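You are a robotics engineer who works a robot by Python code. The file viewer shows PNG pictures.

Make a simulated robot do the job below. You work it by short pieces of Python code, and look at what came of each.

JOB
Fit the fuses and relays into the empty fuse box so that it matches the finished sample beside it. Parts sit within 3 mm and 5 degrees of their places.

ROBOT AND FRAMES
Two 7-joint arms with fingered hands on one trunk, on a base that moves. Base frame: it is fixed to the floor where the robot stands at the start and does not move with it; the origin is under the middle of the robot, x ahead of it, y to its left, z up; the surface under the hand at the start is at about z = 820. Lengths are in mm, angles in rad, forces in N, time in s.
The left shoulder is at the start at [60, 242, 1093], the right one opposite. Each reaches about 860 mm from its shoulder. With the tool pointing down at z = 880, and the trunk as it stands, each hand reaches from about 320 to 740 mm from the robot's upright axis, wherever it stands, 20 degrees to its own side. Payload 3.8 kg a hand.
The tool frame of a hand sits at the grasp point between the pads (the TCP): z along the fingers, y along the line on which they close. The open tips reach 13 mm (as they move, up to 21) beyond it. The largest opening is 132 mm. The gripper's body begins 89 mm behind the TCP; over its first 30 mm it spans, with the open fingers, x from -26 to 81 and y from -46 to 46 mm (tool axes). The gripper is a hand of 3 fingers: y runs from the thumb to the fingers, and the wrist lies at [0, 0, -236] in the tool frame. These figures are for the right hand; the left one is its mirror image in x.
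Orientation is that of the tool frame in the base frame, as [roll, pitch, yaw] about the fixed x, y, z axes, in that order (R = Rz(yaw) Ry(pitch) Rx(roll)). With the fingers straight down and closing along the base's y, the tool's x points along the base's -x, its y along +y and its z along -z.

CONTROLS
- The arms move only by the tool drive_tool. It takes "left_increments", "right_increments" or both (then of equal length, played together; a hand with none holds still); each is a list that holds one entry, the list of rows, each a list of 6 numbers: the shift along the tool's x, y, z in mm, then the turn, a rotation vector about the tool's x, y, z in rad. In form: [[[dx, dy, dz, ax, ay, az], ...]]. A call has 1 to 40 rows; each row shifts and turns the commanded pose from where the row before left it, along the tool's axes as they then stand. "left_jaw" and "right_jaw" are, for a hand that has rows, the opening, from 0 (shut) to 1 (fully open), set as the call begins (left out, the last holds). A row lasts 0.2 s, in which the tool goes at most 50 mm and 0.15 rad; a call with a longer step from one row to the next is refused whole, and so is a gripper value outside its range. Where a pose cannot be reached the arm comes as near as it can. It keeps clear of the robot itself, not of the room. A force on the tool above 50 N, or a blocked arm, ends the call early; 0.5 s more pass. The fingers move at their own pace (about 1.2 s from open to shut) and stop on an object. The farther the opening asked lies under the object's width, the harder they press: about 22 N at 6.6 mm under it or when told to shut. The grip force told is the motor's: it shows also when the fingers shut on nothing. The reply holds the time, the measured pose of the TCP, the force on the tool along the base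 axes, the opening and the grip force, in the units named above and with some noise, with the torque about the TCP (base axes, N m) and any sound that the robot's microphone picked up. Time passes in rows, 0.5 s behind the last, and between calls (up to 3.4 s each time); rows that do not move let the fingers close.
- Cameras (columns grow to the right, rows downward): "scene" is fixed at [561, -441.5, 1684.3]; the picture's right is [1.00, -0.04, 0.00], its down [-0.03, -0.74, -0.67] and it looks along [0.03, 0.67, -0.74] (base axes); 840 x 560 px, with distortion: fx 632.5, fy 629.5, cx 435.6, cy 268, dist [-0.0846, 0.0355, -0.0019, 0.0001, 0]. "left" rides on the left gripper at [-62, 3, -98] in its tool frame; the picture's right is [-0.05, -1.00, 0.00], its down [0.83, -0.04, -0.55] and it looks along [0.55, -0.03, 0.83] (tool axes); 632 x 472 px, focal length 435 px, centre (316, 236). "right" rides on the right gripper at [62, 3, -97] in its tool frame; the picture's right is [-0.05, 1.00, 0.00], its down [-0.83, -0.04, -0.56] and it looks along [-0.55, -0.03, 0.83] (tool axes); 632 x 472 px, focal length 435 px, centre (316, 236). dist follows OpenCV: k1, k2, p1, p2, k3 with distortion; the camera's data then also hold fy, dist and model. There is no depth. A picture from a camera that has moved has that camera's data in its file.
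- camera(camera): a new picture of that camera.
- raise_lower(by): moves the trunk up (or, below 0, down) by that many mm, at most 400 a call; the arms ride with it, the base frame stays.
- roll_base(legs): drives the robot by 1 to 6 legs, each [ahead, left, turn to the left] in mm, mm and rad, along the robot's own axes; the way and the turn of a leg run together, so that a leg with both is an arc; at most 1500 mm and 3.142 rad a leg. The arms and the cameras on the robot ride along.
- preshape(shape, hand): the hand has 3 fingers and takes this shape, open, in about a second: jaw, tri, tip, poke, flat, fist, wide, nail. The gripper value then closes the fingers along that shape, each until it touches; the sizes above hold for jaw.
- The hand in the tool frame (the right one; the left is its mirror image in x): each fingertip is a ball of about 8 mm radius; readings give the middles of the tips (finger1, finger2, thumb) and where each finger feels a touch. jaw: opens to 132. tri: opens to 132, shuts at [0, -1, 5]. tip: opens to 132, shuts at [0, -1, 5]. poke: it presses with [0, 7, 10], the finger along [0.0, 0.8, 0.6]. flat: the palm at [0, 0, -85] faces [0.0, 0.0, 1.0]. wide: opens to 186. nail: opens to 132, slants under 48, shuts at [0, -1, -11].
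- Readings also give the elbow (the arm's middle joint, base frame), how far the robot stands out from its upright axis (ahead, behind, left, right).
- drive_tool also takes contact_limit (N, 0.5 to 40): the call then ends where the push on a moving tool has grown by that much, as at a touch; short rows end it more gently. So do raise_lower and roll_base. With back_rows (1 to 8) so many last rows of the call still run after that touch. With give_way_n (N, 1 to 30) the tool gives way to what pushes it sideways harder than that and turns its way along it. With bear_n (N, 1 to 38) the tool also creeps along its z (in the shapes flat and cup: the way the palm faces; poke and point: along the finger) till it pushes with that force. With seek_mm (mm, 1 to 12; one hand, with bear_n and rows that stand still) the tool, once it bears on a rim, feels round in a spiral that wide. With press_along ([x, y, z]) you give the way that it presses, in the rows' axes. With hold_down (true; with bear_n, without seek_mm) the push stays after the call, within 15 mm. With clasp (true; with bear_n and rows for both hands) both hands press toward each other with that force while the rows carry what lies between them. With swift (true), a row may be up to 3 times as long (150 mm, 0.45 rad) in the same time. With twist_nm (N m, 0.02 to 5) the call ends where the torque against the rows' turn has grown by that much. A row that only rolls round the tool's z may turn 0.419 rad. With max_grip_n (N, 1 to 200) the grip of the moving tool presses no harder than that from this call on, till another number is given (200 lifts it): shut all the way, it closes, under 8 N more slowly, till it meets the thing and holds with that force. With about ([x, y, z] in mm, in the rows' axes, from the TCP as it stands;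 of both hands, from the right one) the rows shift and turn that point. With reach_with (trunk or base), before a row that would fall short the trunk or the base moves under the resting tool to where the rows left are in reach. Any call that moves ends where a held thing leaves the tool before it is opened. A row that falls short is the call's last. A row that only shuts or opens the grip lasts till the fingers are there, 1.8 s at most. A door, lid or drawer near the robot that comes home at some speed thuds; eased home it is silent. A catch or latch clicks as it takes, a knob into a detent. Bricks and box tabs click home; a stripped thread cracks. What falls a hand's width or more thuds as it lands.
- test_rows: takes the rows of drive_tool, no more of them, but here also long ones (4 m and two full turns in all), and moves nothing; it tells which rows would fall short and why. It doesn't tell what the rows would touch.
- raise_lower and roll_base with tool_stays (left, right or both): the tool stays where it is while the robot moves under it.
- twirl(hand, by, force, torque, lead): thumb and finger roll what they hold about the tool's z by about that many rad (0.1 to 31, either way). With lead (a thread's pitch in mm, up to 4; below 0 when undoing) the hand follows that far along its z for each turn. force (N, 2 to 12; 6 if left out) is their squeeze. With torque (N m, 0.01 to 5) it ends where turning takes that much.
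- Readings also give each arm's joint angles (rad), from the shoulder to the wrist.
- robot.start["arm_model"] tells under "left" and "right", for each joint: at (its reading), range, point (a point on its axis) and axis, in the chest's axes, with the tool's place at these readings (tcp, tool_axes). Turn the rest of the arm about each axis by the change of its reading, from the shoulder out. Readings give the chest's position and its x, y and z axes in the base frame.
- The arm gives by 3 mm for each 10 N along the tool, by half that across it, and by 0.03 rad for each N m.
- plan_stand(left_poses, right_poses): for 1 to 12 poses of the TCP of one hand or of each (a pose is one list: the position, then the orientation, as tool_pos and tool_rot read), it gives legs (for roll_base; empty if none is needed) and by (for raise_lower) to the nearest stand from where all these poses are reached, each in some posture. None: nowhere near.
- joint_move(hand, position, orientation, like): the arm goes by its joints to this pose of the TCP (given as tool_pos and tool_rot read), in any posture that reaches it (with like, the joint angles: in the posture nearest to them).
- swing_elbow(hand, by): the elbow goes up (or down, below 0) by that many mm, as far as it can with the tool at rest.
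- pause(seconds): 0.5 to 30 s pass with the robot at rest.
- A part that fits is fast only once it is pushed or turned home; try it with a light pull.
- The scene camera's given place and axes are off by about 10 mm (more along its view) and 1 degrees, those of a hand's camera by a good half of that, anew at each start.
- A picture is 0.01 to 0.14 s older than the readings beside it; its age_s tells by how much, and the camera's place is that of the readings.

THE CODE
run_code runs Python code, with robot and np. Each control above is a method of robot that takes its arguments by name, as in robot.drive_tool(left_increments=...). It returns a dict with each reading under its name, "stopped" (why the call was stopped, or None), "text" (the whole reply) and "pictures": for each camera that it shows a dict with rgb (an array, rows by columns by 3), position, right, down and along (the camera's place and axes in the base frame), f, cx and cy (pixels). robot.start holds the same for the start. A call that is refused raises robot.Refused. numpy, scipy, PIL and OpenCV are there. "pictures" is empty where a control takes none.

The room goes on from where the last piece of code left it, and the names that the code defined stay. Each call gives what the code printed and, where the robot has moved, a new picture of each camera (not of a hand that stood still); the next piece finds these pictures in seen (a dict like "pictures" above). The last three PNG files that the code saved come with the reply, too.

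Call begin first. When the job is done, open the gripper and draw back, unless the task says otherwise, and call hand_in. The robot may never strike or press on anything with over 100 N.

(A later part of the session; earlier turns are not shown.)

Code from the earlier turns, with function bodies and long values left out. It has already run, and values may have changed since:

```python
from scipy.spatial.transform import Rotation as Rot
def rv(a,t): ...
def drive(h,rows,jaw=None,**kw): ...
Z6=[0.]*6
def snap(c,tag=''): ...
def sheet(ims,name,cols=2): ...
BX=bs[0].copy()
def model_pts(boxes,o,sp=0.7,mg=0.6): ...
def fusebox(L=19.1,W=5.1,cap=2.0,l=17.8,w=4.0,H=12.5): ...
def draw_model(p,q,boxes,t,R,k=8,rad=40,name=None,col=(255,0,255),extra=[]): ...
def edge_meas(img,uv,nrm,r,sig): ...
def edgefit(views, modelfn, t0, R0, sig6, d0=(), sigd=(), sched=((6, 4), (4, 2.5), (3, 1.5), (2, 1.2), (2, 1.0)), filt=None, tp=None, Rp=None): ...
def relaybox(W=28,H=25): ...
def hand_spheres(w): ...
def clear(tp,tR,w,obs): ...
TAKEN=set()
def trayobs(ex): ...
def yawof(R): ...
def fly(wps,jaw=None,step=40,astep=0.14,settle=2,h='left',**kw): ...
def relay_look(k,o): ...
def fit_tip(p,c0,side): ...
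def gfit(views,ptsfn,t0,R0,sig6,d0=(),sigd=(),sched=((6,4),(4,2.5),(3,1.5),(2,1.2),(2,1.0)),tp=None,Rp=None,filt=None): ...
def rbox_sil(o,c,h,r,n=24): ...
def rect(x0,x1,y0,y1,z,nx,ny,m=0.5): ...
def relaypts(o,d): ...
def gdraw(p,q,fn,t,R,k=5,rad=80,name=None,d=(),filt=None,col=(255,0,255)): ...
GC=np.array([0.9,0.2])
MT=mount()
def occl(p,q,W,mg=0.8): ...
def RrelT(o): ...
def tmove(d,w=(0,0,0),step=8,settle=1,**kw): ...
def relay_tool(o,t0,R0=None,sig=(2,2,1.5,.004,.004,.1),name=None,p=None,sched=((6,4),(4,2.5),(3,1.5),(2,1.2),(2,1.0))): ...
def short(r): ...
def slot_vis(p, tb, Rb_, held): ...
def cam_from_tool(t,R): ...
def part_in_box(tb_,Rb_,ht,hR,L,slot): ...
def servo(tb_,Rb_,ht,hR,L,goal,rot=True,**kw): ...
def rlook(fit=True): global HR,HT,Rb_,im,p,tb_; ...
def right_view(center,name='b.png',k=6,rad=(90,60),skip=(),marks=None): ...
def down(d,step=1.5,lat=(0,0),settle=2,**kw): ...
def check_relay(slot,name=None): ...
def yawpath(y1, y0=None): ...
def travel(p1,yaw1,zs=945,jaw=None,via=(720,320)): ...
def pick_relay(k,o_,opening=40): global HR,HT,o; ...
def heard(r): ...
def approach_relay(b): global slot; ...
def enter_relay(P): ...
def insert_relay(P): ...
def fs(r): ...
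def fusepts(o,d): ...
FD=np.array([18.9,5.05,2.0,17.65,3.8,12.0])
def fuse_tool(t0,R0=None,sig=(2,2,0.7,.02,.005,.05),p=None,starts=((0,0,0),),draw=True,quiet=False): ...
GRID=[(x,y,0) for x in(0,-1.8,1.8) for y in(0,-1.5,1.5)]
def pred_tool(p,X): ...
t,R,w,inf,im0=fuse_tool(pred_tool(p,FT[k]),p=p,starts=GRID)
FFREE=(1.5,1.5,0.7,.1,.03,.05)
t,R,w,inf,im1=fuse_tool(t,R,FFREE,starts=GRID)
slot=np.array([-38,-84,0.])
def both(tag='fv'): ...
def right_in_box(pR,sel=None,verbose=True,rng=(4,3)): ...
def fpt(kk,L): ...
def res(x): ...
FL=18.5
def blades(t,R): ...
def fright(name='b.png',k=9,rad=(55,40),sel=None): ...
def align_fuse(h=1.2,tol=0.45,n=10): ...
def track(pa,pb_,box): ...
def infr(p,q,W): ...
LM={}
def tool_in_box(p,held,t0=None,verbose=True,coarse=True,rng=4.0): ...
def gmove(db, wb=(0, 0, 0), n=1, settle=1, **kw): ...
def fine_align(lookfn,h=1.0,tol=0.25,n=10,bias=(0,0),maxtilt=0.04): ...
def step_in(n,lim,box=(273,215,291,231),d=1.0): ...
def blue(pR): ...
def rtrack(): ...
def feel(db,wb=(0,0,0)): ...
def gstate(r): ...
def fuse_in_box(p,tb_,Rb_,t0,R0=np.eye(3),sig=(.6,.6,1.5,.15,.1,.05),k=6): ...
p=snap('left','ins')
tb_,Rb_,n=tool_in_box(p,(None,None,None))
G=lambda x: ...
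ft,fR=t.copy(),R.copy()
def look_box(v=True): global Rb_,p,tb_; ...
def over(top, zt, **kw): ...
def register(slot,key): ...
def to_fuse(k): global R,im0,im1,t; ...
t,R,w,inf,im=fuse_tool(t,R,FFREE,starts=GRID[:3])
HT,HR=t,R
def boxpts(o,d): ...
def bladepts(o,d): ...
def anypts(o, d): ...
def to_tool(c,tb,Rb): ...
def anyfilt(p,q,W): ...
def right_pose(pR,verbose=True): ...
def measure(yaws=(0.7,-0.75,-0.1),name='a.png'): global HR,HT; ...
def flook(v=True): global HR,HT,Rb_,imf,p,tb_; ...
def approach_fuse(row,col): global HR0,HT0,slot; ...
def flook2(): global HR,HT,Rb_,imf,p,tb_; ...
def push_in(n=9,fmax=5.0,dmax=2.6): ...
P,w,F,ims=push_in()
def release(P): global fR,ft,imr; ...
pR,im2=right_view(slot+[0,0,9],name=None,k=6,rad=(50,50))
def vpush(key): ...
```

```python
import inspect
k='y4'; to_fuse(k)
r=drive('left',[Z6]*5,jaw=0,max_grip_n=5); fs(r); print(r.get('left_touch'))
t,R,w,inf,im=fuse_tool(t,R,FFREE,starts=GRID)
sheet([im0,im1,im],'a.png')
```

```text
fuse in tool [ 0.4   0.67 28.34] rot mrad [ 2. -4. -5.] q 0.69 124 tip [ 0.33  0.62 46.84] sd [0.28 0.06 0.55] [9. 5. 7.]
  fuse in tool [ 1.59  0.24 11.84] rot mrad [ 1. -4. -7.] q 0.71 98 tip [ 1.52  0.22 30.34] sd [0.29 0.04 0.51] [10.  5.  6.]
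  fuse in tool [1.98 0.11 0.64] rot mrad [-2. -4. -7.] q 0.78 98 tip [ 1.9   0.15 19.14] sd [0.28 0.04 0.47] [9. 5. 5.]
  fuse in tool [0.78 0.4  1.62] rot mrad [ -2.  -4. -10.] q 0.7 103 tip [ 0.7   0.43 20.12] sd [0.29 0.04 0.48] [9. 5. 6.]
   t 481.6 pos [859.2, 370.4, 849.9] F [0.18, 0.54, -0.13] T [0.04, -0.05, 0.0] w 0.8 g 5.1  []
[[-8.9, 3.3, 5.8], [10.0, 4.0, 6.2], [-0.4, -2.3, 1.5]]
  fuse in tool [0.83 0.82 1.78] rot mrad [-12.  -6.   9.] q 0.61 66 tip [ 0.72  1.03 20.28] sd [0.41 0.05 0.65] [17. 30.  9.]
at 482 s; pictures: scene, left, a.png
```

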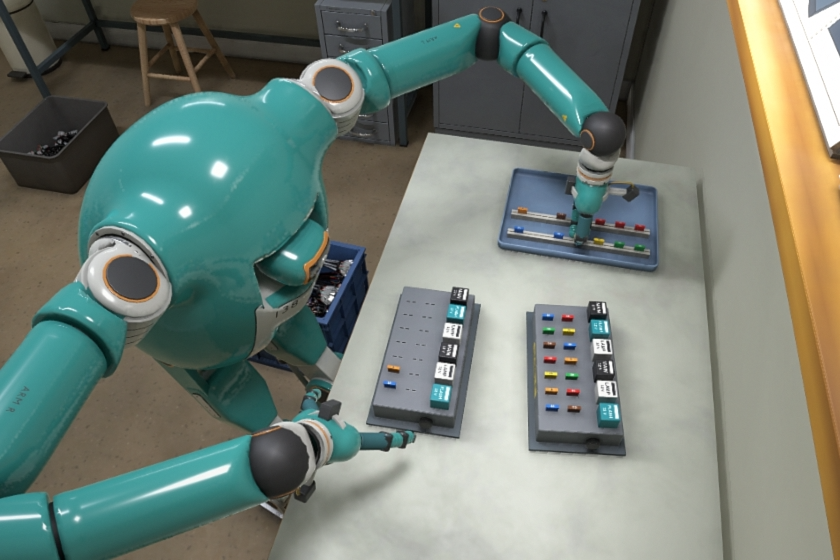

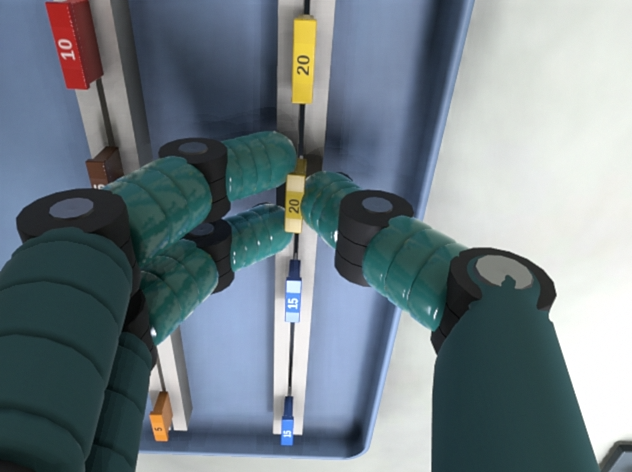

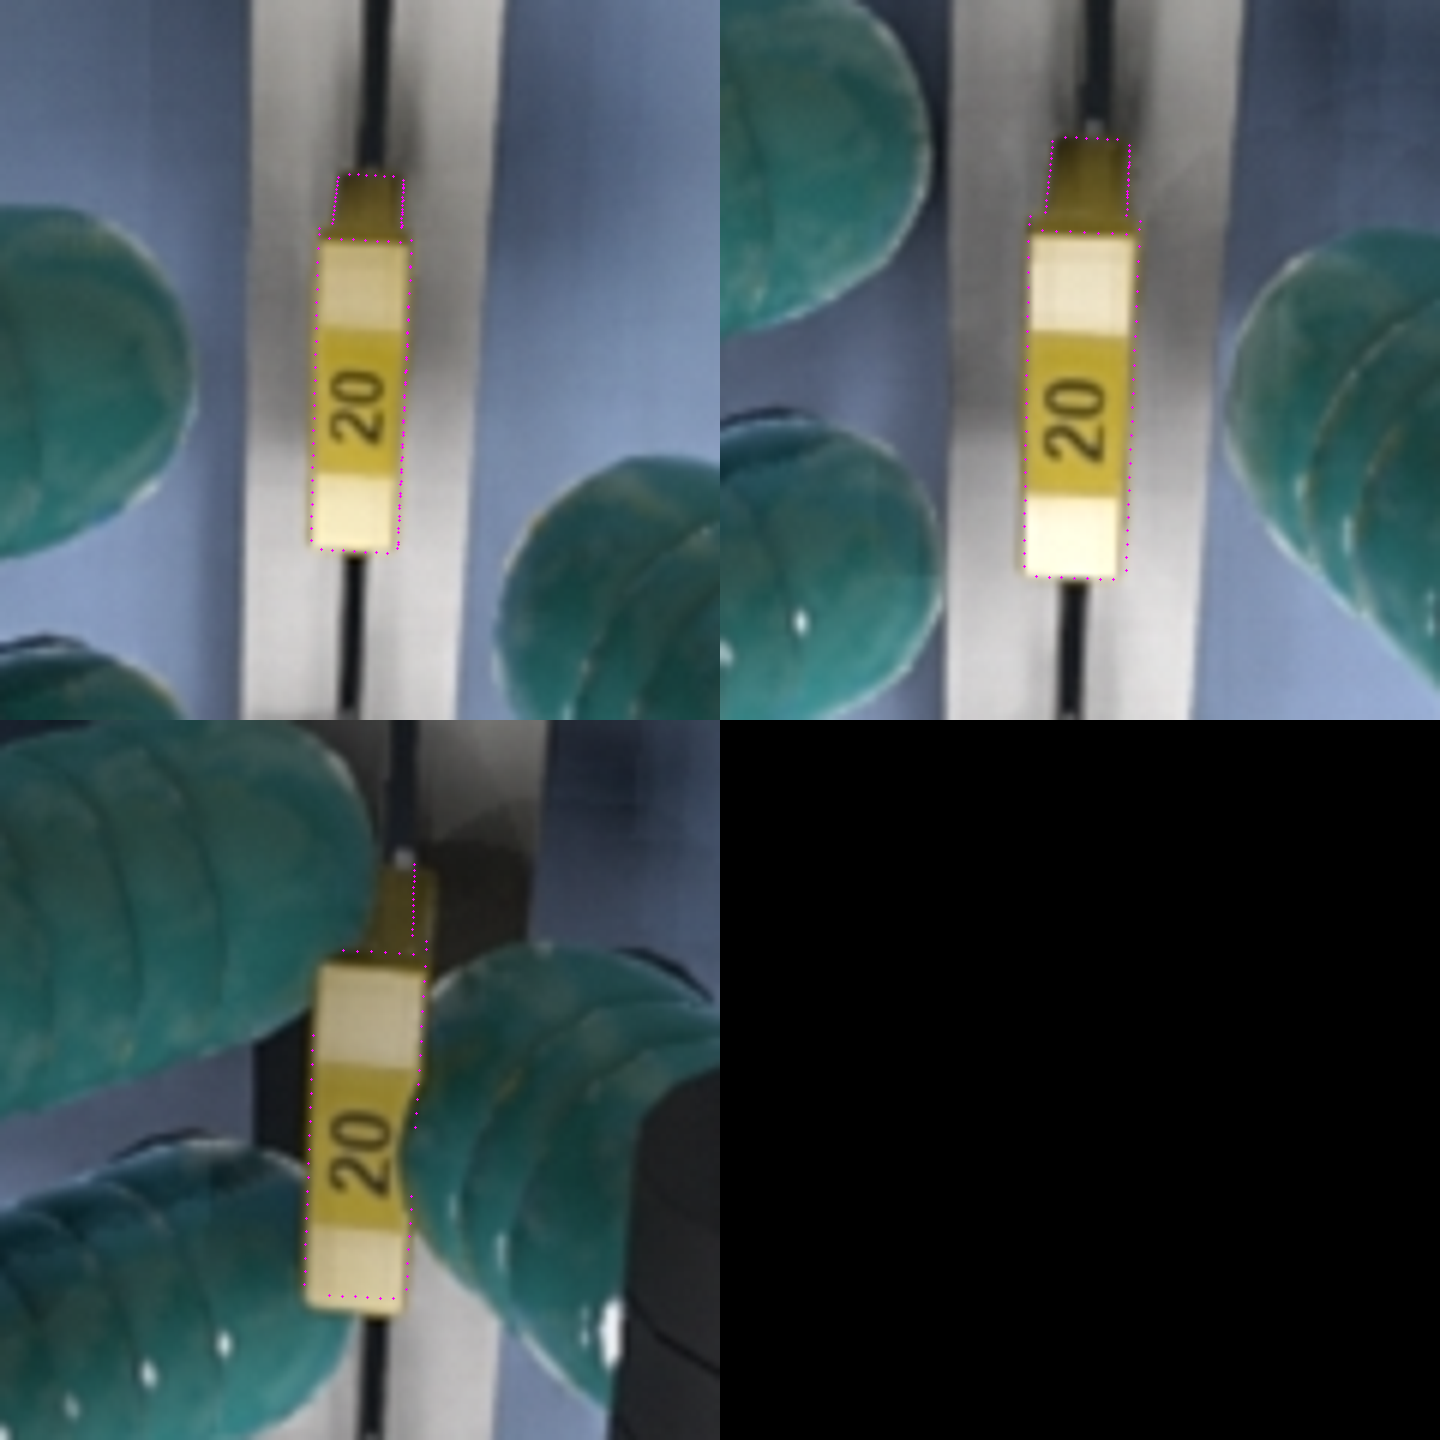

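```python
tmove([0,0,-9],step=2.5,settle=2); r=tmove([0,0,-20],step=6,settle=3); print(r.get('left_touch'))
t,R,w,inf,im=fuse_tool(t,R,FFREE,starts=GRID)
sheet([im],'b.png')
assert abs(w[2])<0.12 and inf['q']>0.45
TAKEN.add(k); HT,HR=t,R
measure()
```

```text
[[-9.9, 2.4, 2.5], [8.9, 2.9, 3.2], [-0.1, -3.1, 3.0]]
  fuse in tool [1.57 0.54 1.51] rot mrad [ 61. -13.  19.] q 0.67 91 tip [ 1.33 -0.59 19.98] sd [0.35 0.05 0.61] [11. 15. 10.]
  tool in box [-46.57 -71.48  53.86] vs read [ 0.17  0.59 -0.48] drot [ 3.5 -6.8 -0. ] slots 5 / 5 edges 120 0.2
  right shift [0.   0.12] [0.12 0.05] 0.99
  tool in box [-46.85 -72.02  56.6 ] vs read [ 0.66 -1.12  0.15] drot [-2.2 -0.9 -0.4] slots 6 / 6 edges 73 0.29
  right shift [0.   0.06] [0.35 0.47] 0.88
  tool in box [-44.46 -71.64  55.12] vs read [ 0.63 -0.89 -0.03] drot [-2.6 -3.3 -0.5] slots 9 / 12 edges 104 0.28
  right shift [0.   0.12] [0.94 0.6 ] 0.83
  fuse in tool [1.39 0.2  1.44] rot mrad [ 34. -11.  33.] q 0.57 90 tip [ 1.19 -0.44 19.92] sd [0.32 0.07 0.46] [12. 10. 10.]
  MEASURED [0.32 0.13 0.  ] [84.  5. 28.] tip [ 0.43 -1.41 18.44] q 0.46 148
at 493 s; pictures: scene, left, b.png, a.png
```

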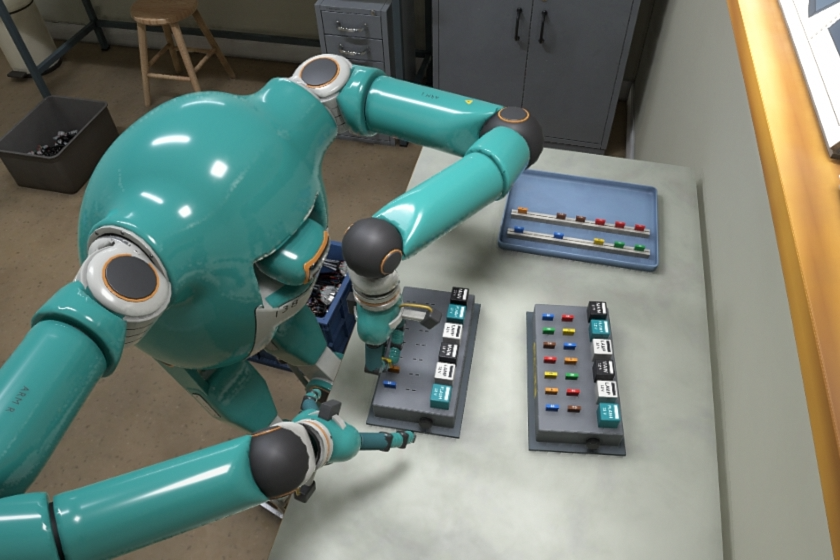

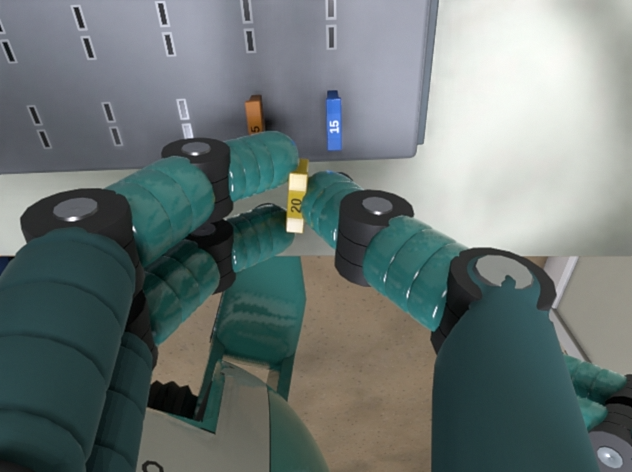

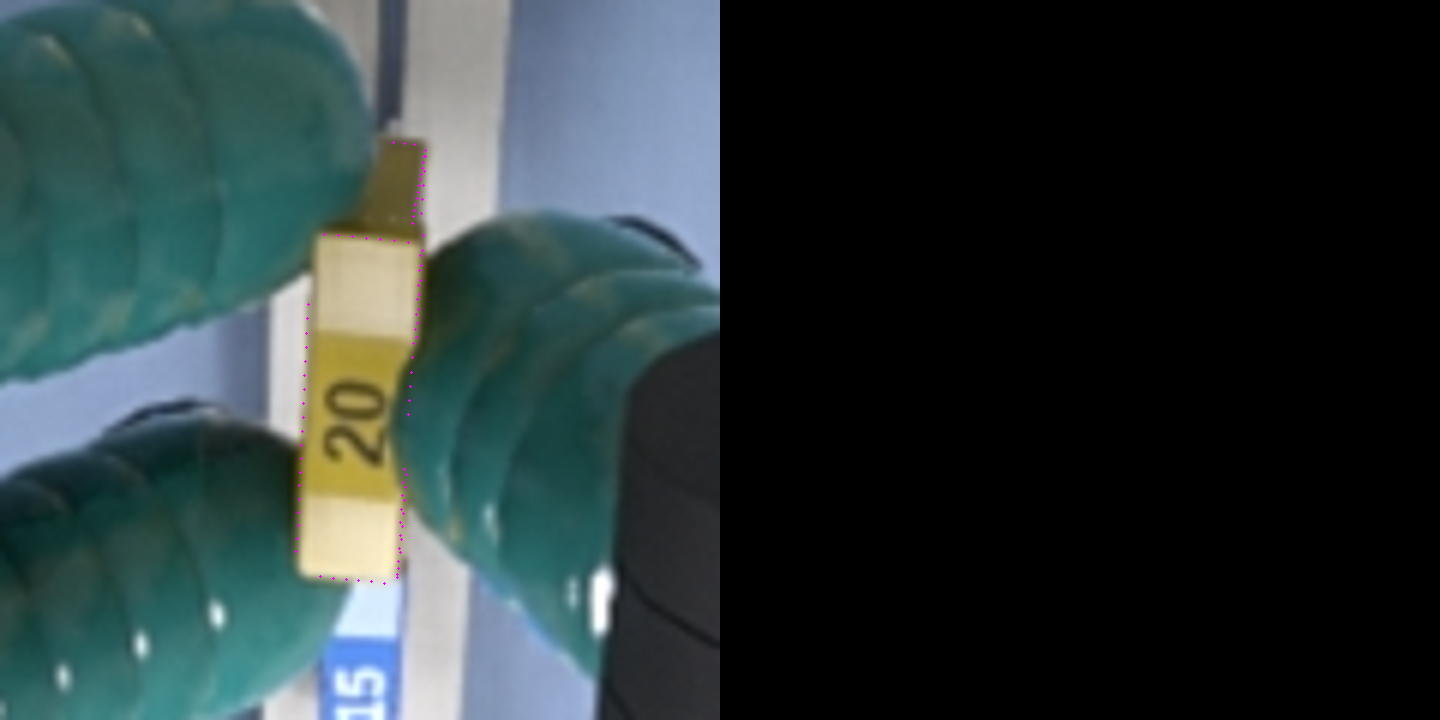

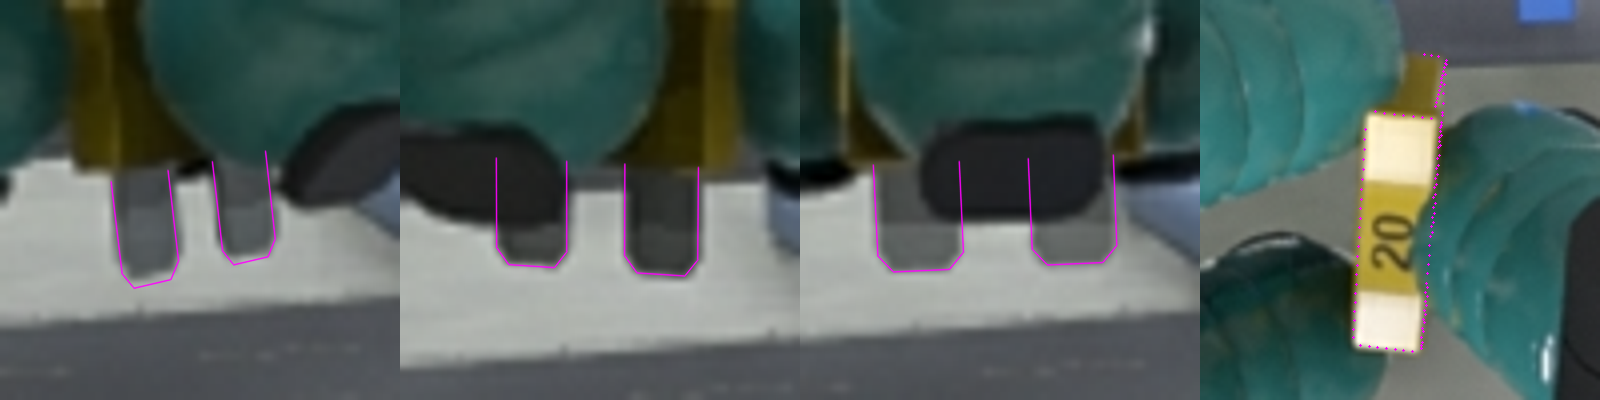

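```python
P=approach_fuse(0,4)
P,w,F,ims=push_in()
sheet(ims[-2:],'a.png')
```

```text
tool in box [-35.05 -29.24  35.02] vs read [ 0.92 -0.74  0.05] drot [ 0.3  0.6 -0.8] slots 15 / 15 edges 89 0.17
  TIP [ 2.64 -1.09 16.53] rot [-4. -2. -2.] | hand drift [0.02 0.1  0.01] [1. 0. 3.] q 0.57 slots 15 e 0.17
  tool in box [-38.12 -28.72  25.89] vs read [ 1.19 -0.96  0.12] drot [0.1 0.1 0.5] slots 14 / 15 edges 83 0.17
  TIP [-0.42 -0.59  7.39] rot [-5. -3.  0.] | hand drift [0.03 0.1  0.01] [ 3.  1. -1.] q 0.52 slots 14 e 0.17
  TIP [-0.25 -0.54  2.83] rot [-4. -2.  1.] | hand drift [0.02 0.12 0.01] [ 3.  1. -2.] q 0.56 slots 14 e 0.17
  TIP [-0.08 -0.04  1.85] rot [ 22. -14.   0.] | hand drift [0.03 0.13 0.01] [ 5.  1. -2.] q 0.53 slots 14 e 0.13
  TIP [0.13 0.48 0.8 ] rot [ 29. -15.   3.] | hand drift [0.04 0.14 0.01] [-1.  1. -3.] q 0.62 slots 14 e 0.12
  TIP [-0.32  0.75  1.81] rot [  5. -10.   2.] | hand drift [0.03 0.13 0.01] [-2.  1. -4.] q 0.58 slots 14 e 0.13
  TIP [-0.23 -0.24  1.95] rot [ 25. -19. -32.] | hand drift [ 0.36 -0.13 -0.01] [-11.  -4.  31.] q 0.7 slots 14 e 0.12
  TIP [0.33 0.33 1.85] rot [-37.  11.  25.] | hand drift [ 0.16 -0.02 -0.01] [-1. -1.  7.] q 0.63 slots 13 e 0.18
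  TIP [-0.39  0.38  1.82] rot [13. -5. -8.] | hand drift [ 0.19 -0.01 -0.01] [-3. -0. 13.] q 0.64 slots 14 e 0.14
  TIP [0.57 0.37 1.74] rot [ -6. -31.   2.] | hand drift [ 0.16 -0.02 -0.01] [-2. -0. 11.] q 0.63 slots 14 e 0.15
  TIP [0.41 0.55 0.61] rot [-39.  -2. -10.] | hand drift [0.15 0.07 0.  ] [ 6. -2. 24.] q 0.54 slots 13 e 0.19
  TIP [-0.67  0.13  0.92] rot [ -2. -18.   2.] | hand drift [0.19 0.08 0.  ] [11. -1. 27.] q 0.55 slots 14 e 0.16
  TIP [0.03 1.41 0.64] rot [-19.  -4.   3.] | hand drift [0.17 0.08 0.  ] [ 8. -2. 26.] q 0.59 slots 14 e 0.14
  TIP [ 0.81 -0.06 -0.05] rot [-76. -14. -19.] | drift [ 0.    0.19 -0.43] [ 64. -11.  48.] q 0.42 F [ 0.1 -0.5  0.6] [] 
  TIP [ 0.63  1.99 -0.84] rot [-27. -21.   3.] | drift [-0.    0.7  -0.21] [ 15. -18.  24.] q 0.44 F [ 0.2 -1.6  1.4] [] 
  TIP [ 0.51  3.05 -1.83] rot [-15. -15.   5.] | drift [-0.03  1.52 -0.46] [  4. -12.  23.] q 0.4 F [ 0.4 -0.9  2.6] [] 
  TIP [ 0.01  2.63 -2.36] rot [-16. -16.   1.] | drift [-0.03  1.45 -0.57] [  4. -14.  27.] q 0.38 F [0.8 0.  3.8] [] 
  TIP [ 0.16  2.52 -2.53] rot [-21. -17.   6.] | drift [-0.03  1.59 -0.94] [  9. -14.  22.] q 0.46 F [0.3 0.1 5. ] [] 
  TIP [-0.03  2.71 -2.93] rot [-12. -11.   2.] | drift [-0.04  1.79 -1.25] [ 0. -8. 27.] q 0.49 F [ 0.2 -0.1  6.5] []
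at 506 s; pictures: scene, left, a.png
```

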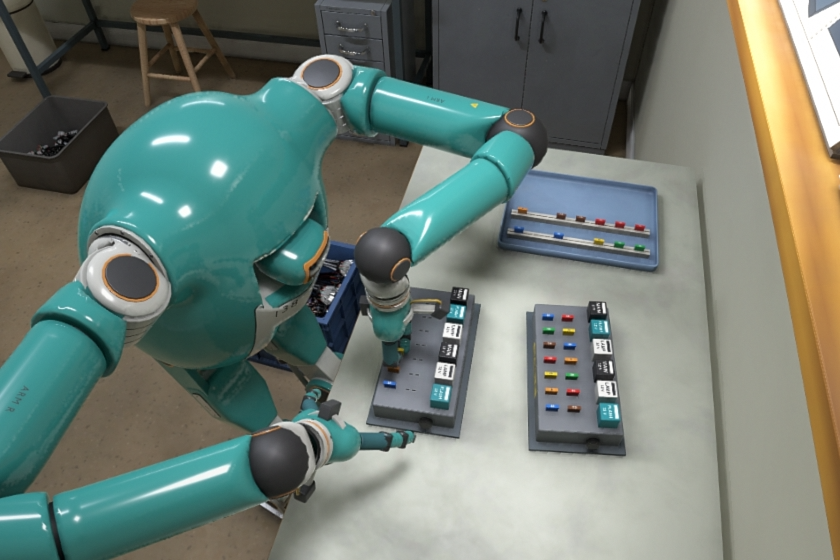

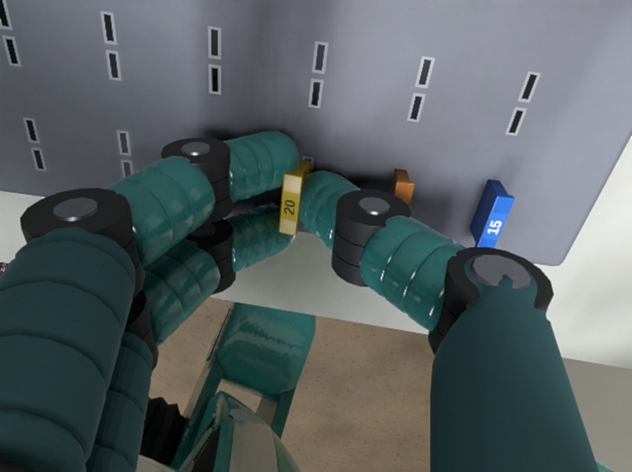

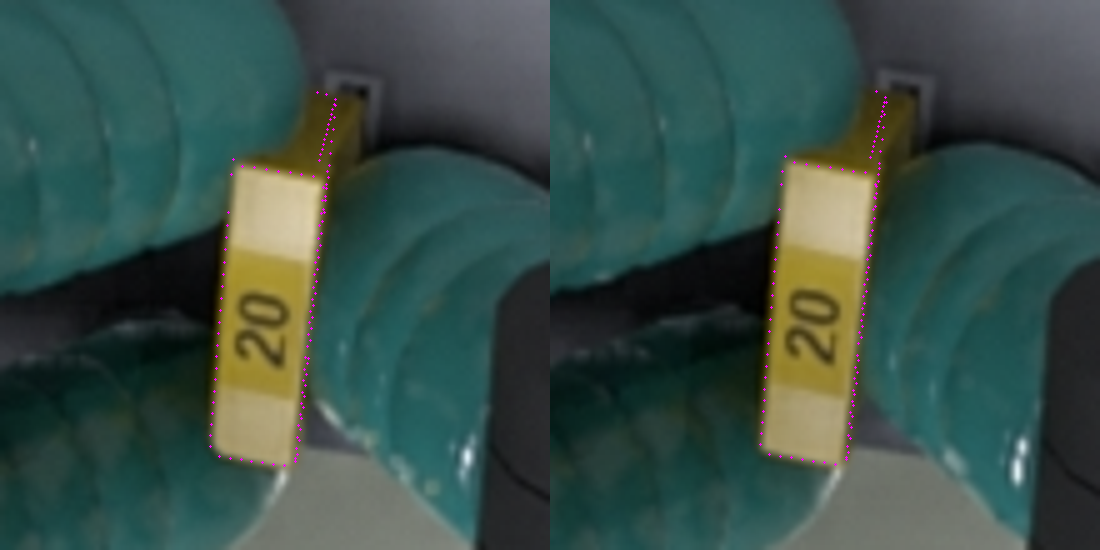

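```python
pR,im2=right_view(slot+[0,0,9],name='b.png',k=8,rad=(50,50))
t_,R_,w_,inf_,im=fuse_tool(HT,rv([1,0,0],0.12)@HR,(1,1,0.7,.15,.02,.05),starts=GRID)
print(tb_+Rb_@t_-slot, tb_+Rb_@(t_+R_@[0,0,-FL])-slot, Rot.from_matrix(rv([0,0,1],0)@Rb_@R_).as_rotvec())
sheet([im],'a.png')
r=robot.pause(seconds=0.5); print(r['text'])
```

```text
  fuse in tool [ 0.35  1.96 -1.16] rot mrad [82. -7. 53.] q 0.56 115 tip [ 0.25  0.44 17.28] sd [0.34 0.13 0.56] [12. 13.  9.]
[-0.3   2.98 15.48] [-0.01  2.78 -3.01] [-0.01 -0.02  0.  ]
time: 506.8
left_tool_pos: [516.5, 104.2, 880.8]
left_tool_rot: [3.072, 0.01, 2.991]
left_ft_force: [0.2, -0.3, 6.4]
left_mean force: [0.18, -0.27, 6.04]
left_wrist_torque: [-0.01, -0.01, 0.0]
left_grip_width: 0.1
left_grasp_force: 5.0
left_shape: jaw
left_fingertips: [[-11.9, 6.8, 5.9], [12.5, 8.1, 4.8], [-0.3, -7.9, 2.5]]
left_touch: [[-10.3, 1.1, 4.3], [7.5, 3.0, 3.9], [0.0, -2.2, 4.9]]
left_joint angles: [1.908, 0.56, -1.286, 2.039, -1.538, 1.632, 0.675]
left_elbow: [711.8, 310.2, 1116.9]
right_tool_pos: [463.3, -25.4, 903.0]
right_tool_rot: [-3.141, 0.719, -1.999]
right_ft_force: [-0.4, 1.0, -0.1]
right_mean force: [0.66, -0.09, -0.27]
right_wrist_torque: [0.0, 0.0, -0.01]
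right_grip_width: 131.9
right_grasp_force: 0.0
right_shape: jaw
right_fingertips: [[12.2, 73.7, 4.5], [-11.1, 73.8, 5.2], [0.1, -74.5, 4.5]]
right_joint angles: [1.337, 1.71, -1.091, 2.33, 2.166, -0.798, -2.546]
right_elbow: [130.2, -273.5, 1158.4]
trunk travel left (down, up): [-407.0, 75.0]
robot x, y, heading: [235.3, 285.2, -0.508]
stands out: [460.0, 280.0, 321.0, 613.0]
chest position: [263.0, 269.6, 1108.9]
chest axes: [[0.8055, -0.449, -0.3868], [0.4868, 0.8735, 0.0], [0.3379, -0.1883, 0.9222]]
at 507 s; pictures: scene, b.png, a.png
```

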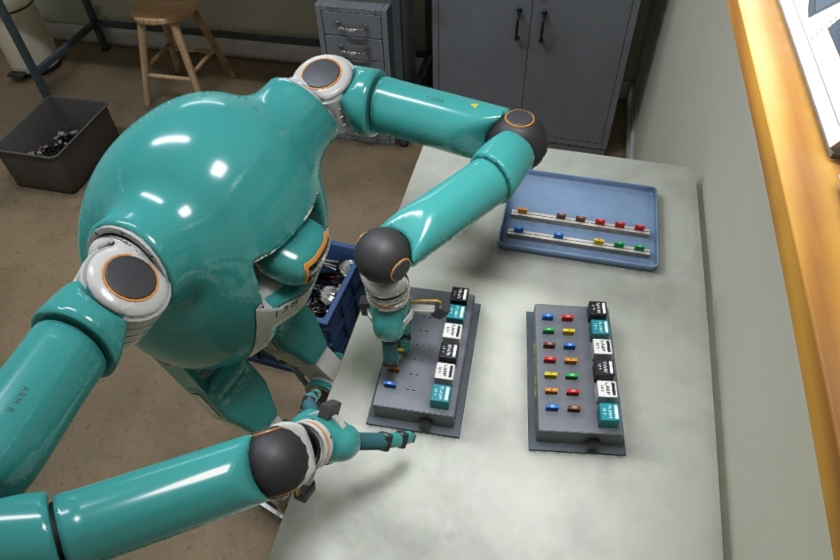

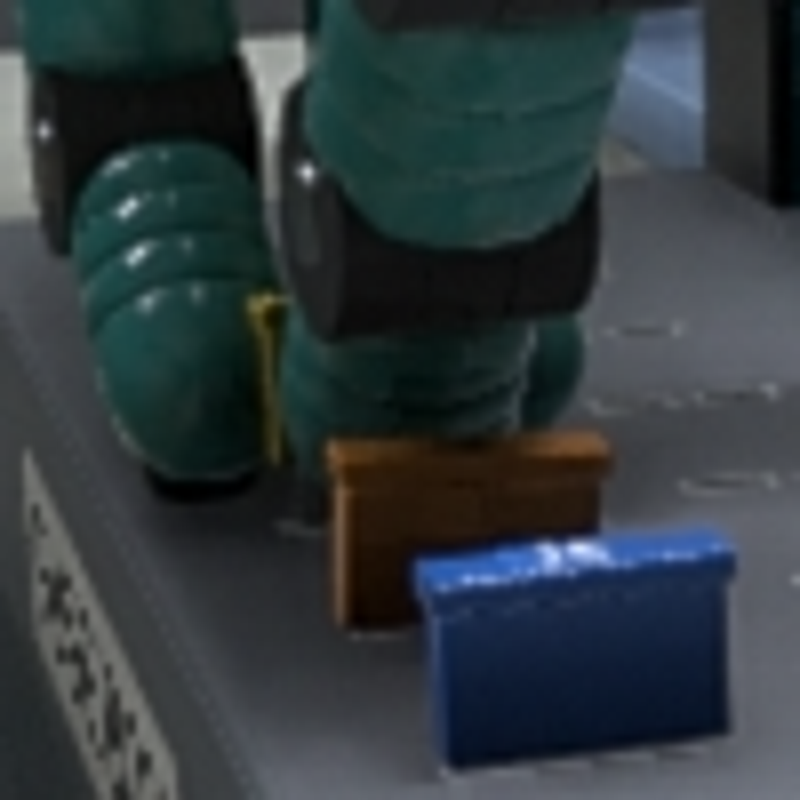

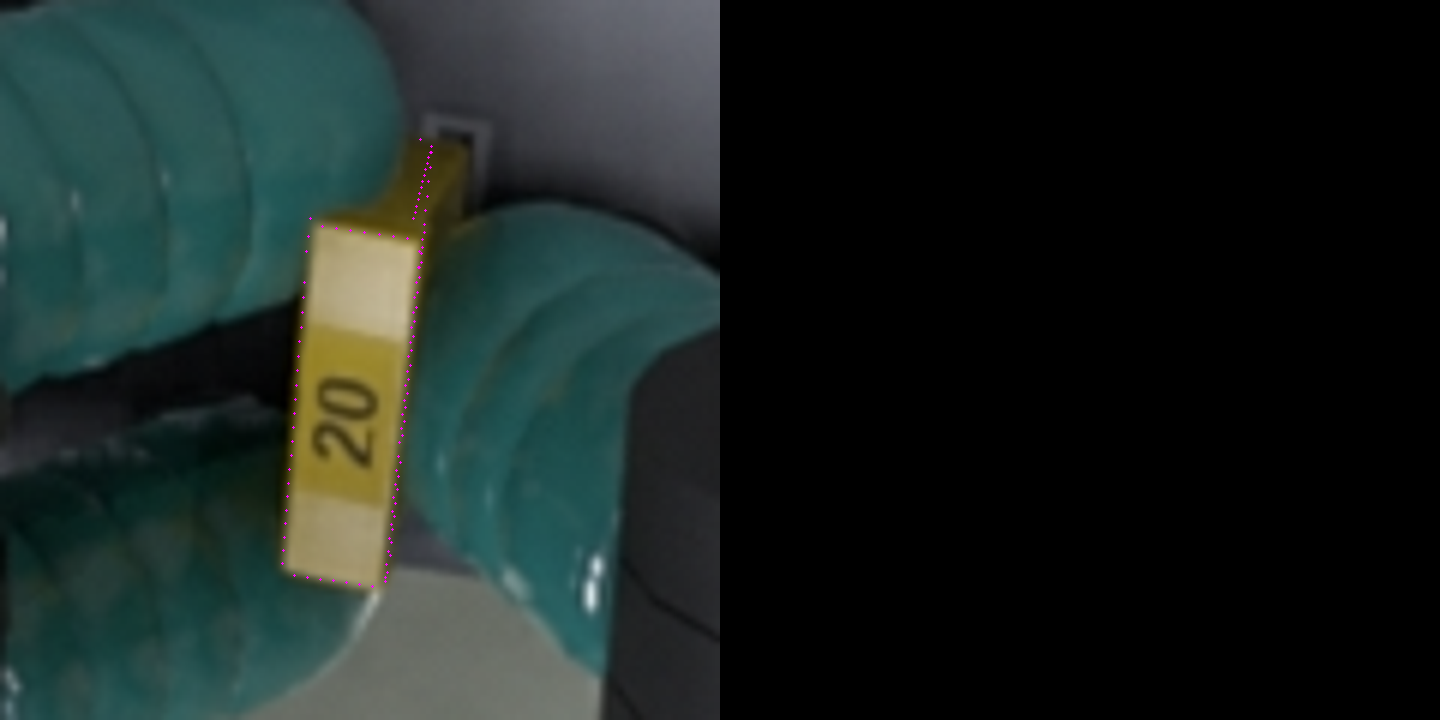

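```python
def flook3():
    global tb_,Rb_,p,HT,HR,imf
    p=snap('left','ins');tb_,Rb_,n=tool_in_box(p,(HT,HR,fusebox(*FD)),verbose=False)
    fl=lambda p,q,W:occl(p,q,W,0.3);best=None
    for ro in (0,0.08,0.16,-0.08):
        o_=gfit([(p,MT)],fusepts,HT,rv([1,0,0],ro)@HR,(.1,1.5,1.5,.2,.02,.06),tp=np.r_[HT0[0],HT[1:]],filt=fl,sched=((3,2),(2,1.2),(2,1.0)))
        if best is None or o_[3]['q']>best[3]['q']:best=o_
    HT,HR,d,inf=best;imf=gdraw(p,MT,fusepts,HT,HR,k=5,rad=55,filt=fl);p['fq']=inf['q']
    P=tb_+Rb_@(HT+HR@[0,0,-FL]);w=Rot.from_matrix(Rb_@HR).as_rotvec()
    print('  TOP',tb_+Rb_@HT-slot,'TIP',P-slot,'rot',(w*1000).round(0),'| drift',HT-HT0,'q',round(inf['q'],2),'tool',tb_-slot)
    return P,w
ims=[]
P,w=flook3();ims.append(imf)
r=gmove([0,-1,0.7],settle=3);fs(r);P,w=flook3();ims.append(imf)
r=gmove([0,-1,0.0],settle=3);fs(r);P,w=flook3();ims.append(imf)
sheet(ims,'a.png',3)
```

```text
TOP [-0.3   2.98 15.54] TIP [ 0.03  0.1  -2.73] rot [-157.  -18.   -5.] | drift [-0.01  1.84 -1.25] q 0.61 tool [ 0.14  1.13 14.16]
   t 507.7 pos [517.0, 104.2, 880.7] F [0.33, 0.46, 5.55] T [0.05, -0.05, -0.01] w 0.1 g 5.2  []
  TOP [-0.32  2.   15.65] TIP [ 0.04 -0.06 -2.74] rot [-111.  -20.   -4.] | drift [ 0.01  1.61 -1.35] q 0.57 tool [ 0.12  0.38 14.18]
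   t 508.6 pos [516.1, 103.4, 881.2] F [0.22, 0.9, 3.69] T [0.0, 0.01, 0.02] w 0.1 g 4.9  []
  TOP [-0.36  1.05 15.65] TIP [-0.02 -0.25 -2.8 ] rot [-70. -19. -11.] | drift [ 0.01  1.26 -1.12] q 0.62 tool [ 0.06 -0.24 14.43]
at 509 s; pictures: scene, a.png
```

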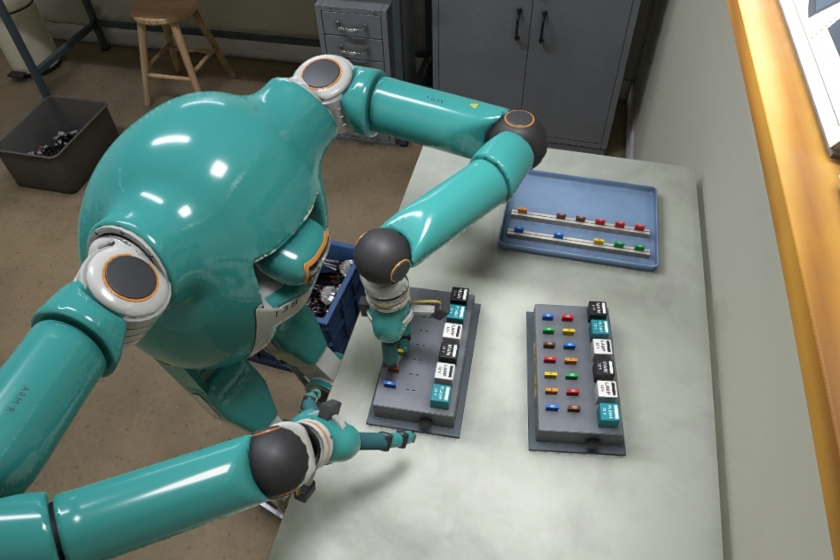

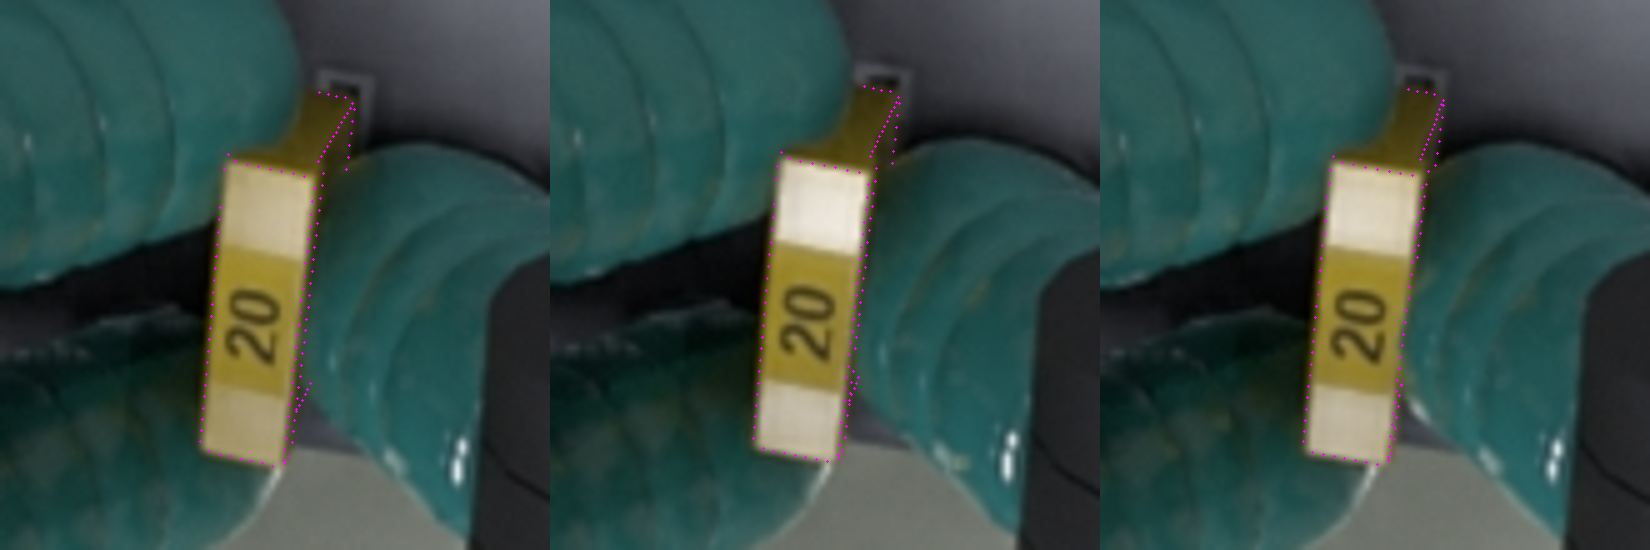

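```python
r=gmove([0,-1,0.0],settle=3);fs(r);P,w=flook3();im_a=imf
release(P)
sheet([im_a,imr],'a.png')
```

```text
t 509.5 pos [514.6, 102.9, 881.1] F [-0.16, 1.37, 4.58] T [0.0, -0.03, 0.03] w 0.1 g 5.1  []
  TOP [-0.29 -0.94 15.43] TIP [-0.2  -0.44 -3.07] rot [27. -5. -5.] | drift [ 0.03  0.68 -1.36] q 0.79 tool [ 0.12 -1.63 14.02]
   t 511.1 pos [514.3, 102.4, 881.4] F [1.4, 1.1, 0.3] T [-0.02, 0.01, 0.02] w 9.3 g 0.0  []
   t 512.6 pos [516.4, 102.3, 900.0] F [-0.46, 0.46, 0.07] T [-0.02, 0.07, -0.03] w 10.1 g 0.1  []
  tool in box [-37.47 -29.42  32.7 ] vs read [ 0.46 -1.51 -0.81] drot [-2.3  0.1  1.2] slots 13 / 16 edges 77 0.26
  fuse top - slot [-0.13 -0.89 15.67] rot [ 53. -16.   6.] q 0.93 96 sd [0.24 0.04 0.54]
Traceback (most recent call last):
  File "code106", line 3, in <module>
    sheet([im_a,imr],'a.png')
    ~~~~~^^^^^^^^^^^^^^^^^^^^
  File "code14", line 16, in sheet
    for i,im in enumerate(ims):o[i//cols*h:(i//cols+1)*h,i%cols*w:(i%cols+1)*w]=im
                               ~^^^^^^^^^^^^^^^^^^^^^^^^^^^^^^^^^^^^^^^^^^^^^^^
ValueError: could not broadcast input array from shape (600,600,3) into shape (550,550,3)
at 513 s; pictures: scene, left
```

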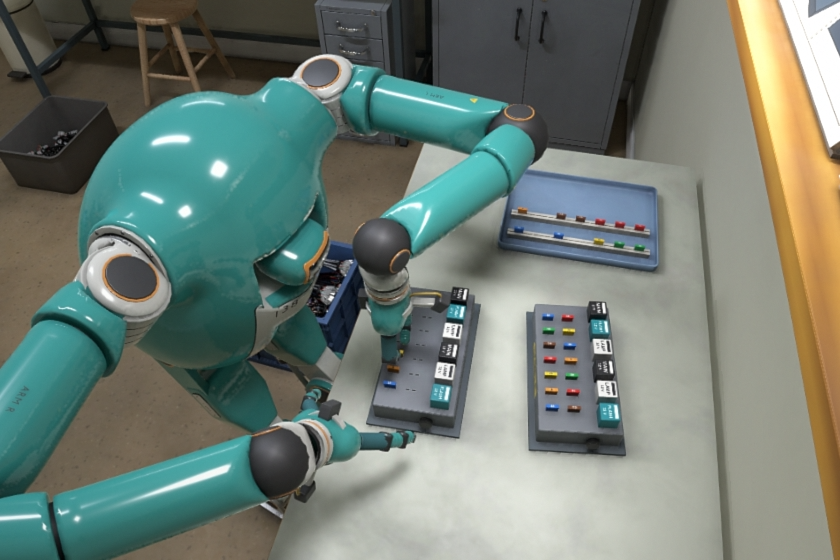

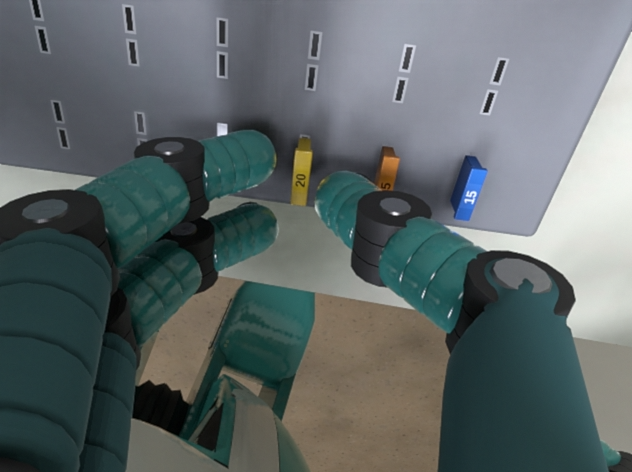

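```python
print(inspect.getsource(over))
vpush('F0_4')
```

```text
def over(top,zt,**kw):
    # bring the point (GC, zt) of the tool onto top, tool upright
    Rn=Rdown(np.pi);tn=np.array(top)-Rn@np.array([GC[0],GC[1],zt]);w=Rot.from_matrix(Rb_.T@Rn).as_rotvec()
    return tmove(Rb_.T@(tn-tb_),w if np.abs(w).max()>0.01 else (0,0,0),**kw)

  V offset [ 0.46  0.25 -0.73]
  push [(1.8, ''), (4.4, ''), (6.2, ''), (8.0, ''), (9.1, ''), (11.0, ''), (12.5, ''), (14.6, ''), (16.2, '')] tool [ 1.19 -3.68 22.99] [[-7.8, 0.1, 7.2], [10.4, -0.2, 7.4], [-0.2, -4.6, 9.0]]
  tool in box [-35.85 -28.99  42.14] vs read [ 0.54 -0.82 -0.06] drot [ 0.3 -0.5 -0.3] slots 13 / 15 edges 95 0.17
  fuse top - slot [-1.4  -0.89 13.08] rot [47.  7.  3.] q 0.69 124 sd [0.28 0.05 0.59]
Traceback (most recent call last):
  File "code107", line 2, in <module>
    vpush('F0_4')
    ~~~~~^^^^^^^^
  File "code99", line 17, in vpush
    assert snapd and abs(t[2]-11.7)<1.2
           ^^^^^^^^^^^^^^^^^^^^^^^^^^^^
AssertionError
at 527 s; pictures: scene, left, b.png
```

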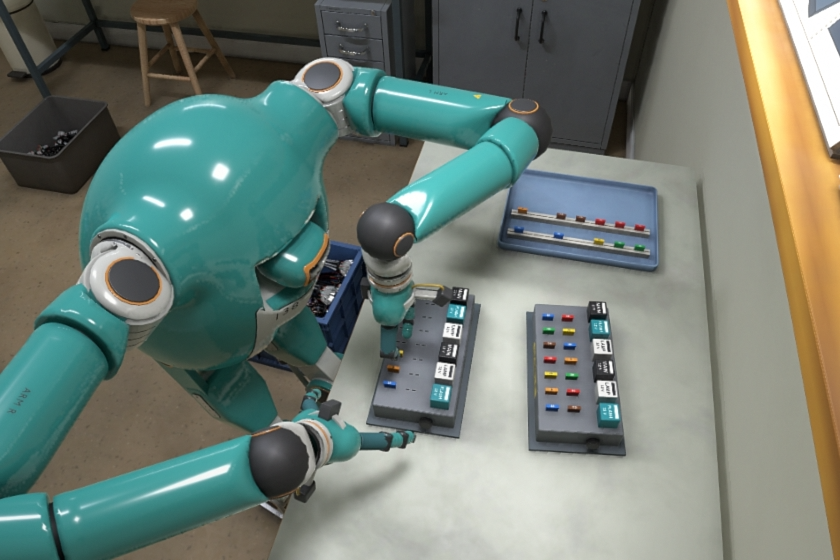

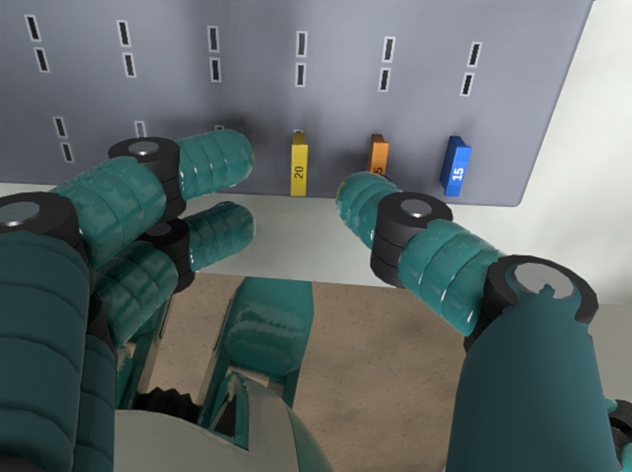

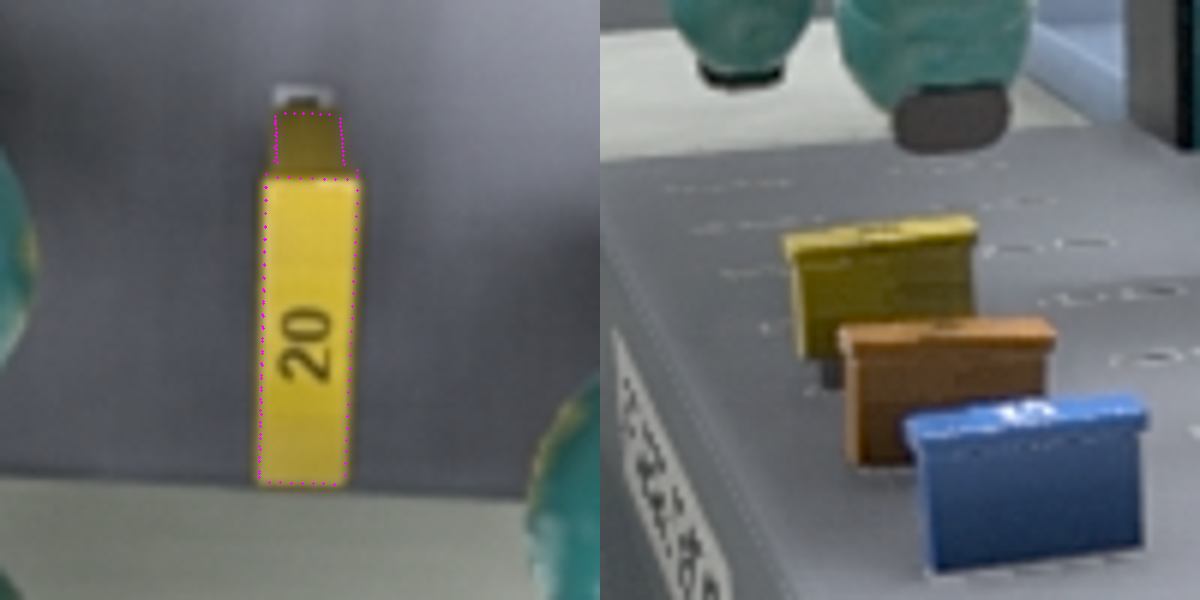

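```python
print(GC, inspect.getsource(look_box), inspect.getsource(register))
look_box();ft,fR,imr=fuse_in_box(p,tb_,Rb_,slot+[-0.2,-0.9,15.5],rv([1,0,0],0.05),sig=(.3,.8,1.5,.06,.03,.05))
top=np.array([slot[0]+0.5*(ft-slot)[0],slot[1]+0.5*(ft-slot)[1],ft[2]])
over(top,19);r=drive('left',[Z6]*4,jaw=0,max_grip_n=1.5);tp=np.array(r['left_fingertips']);print(tp)
look_box(False)
for i in range(4):
    over(top,15.5);look_box(False);e=Rb_.T@(top-tb_)-[GC[0],GC[1],15.5]
    if abs(e[0])<0.9 and abs(e[1])<0.6:break
print('  V offset',e)
r=down(e[2]+3,step=1.5,settle=3,contact_limit=6);fs(r);look_box(False);print(tb_-slot,r.get('left_touch'),r['left_fingertips'])
ft,fR,im1=fuse_in_box(p,tb_,Rb_,ft,fR,sig=(.3,1.5,1.5,.1,.03,.05))
sheet([imr,im1],'a.png')
```

```text
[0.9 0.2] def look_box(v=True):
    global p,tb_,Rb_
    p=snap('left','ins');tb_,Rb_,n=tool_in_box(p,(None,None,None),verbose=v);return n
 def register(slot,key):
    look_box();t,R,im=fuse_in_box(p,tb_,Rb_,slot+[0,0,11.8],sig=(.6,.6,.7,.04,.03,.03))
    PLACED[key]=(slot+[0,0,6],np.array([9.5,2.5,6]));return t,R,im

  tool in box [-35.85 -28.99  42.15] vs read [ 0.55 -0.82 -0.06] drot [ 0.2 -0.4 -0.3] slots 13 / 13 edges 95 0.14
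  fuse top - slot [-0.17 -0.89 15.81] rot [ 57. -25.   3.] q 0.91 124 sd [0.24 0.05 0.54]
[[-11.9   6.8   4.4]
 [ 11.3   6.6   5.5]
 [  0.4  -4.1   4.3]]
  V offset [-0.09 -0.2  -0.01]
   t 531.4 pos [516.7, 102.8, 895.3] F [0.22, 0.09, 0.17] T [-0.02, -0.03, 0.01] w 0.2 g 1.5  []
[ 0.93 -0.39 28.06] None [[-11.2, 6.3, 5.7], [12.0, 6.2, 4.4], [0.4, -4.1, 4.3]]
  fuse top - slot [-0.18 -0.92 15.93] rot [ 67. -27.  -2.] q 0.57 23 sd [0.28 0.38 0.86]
at 531 s; pictures: scene, left, a.png
```

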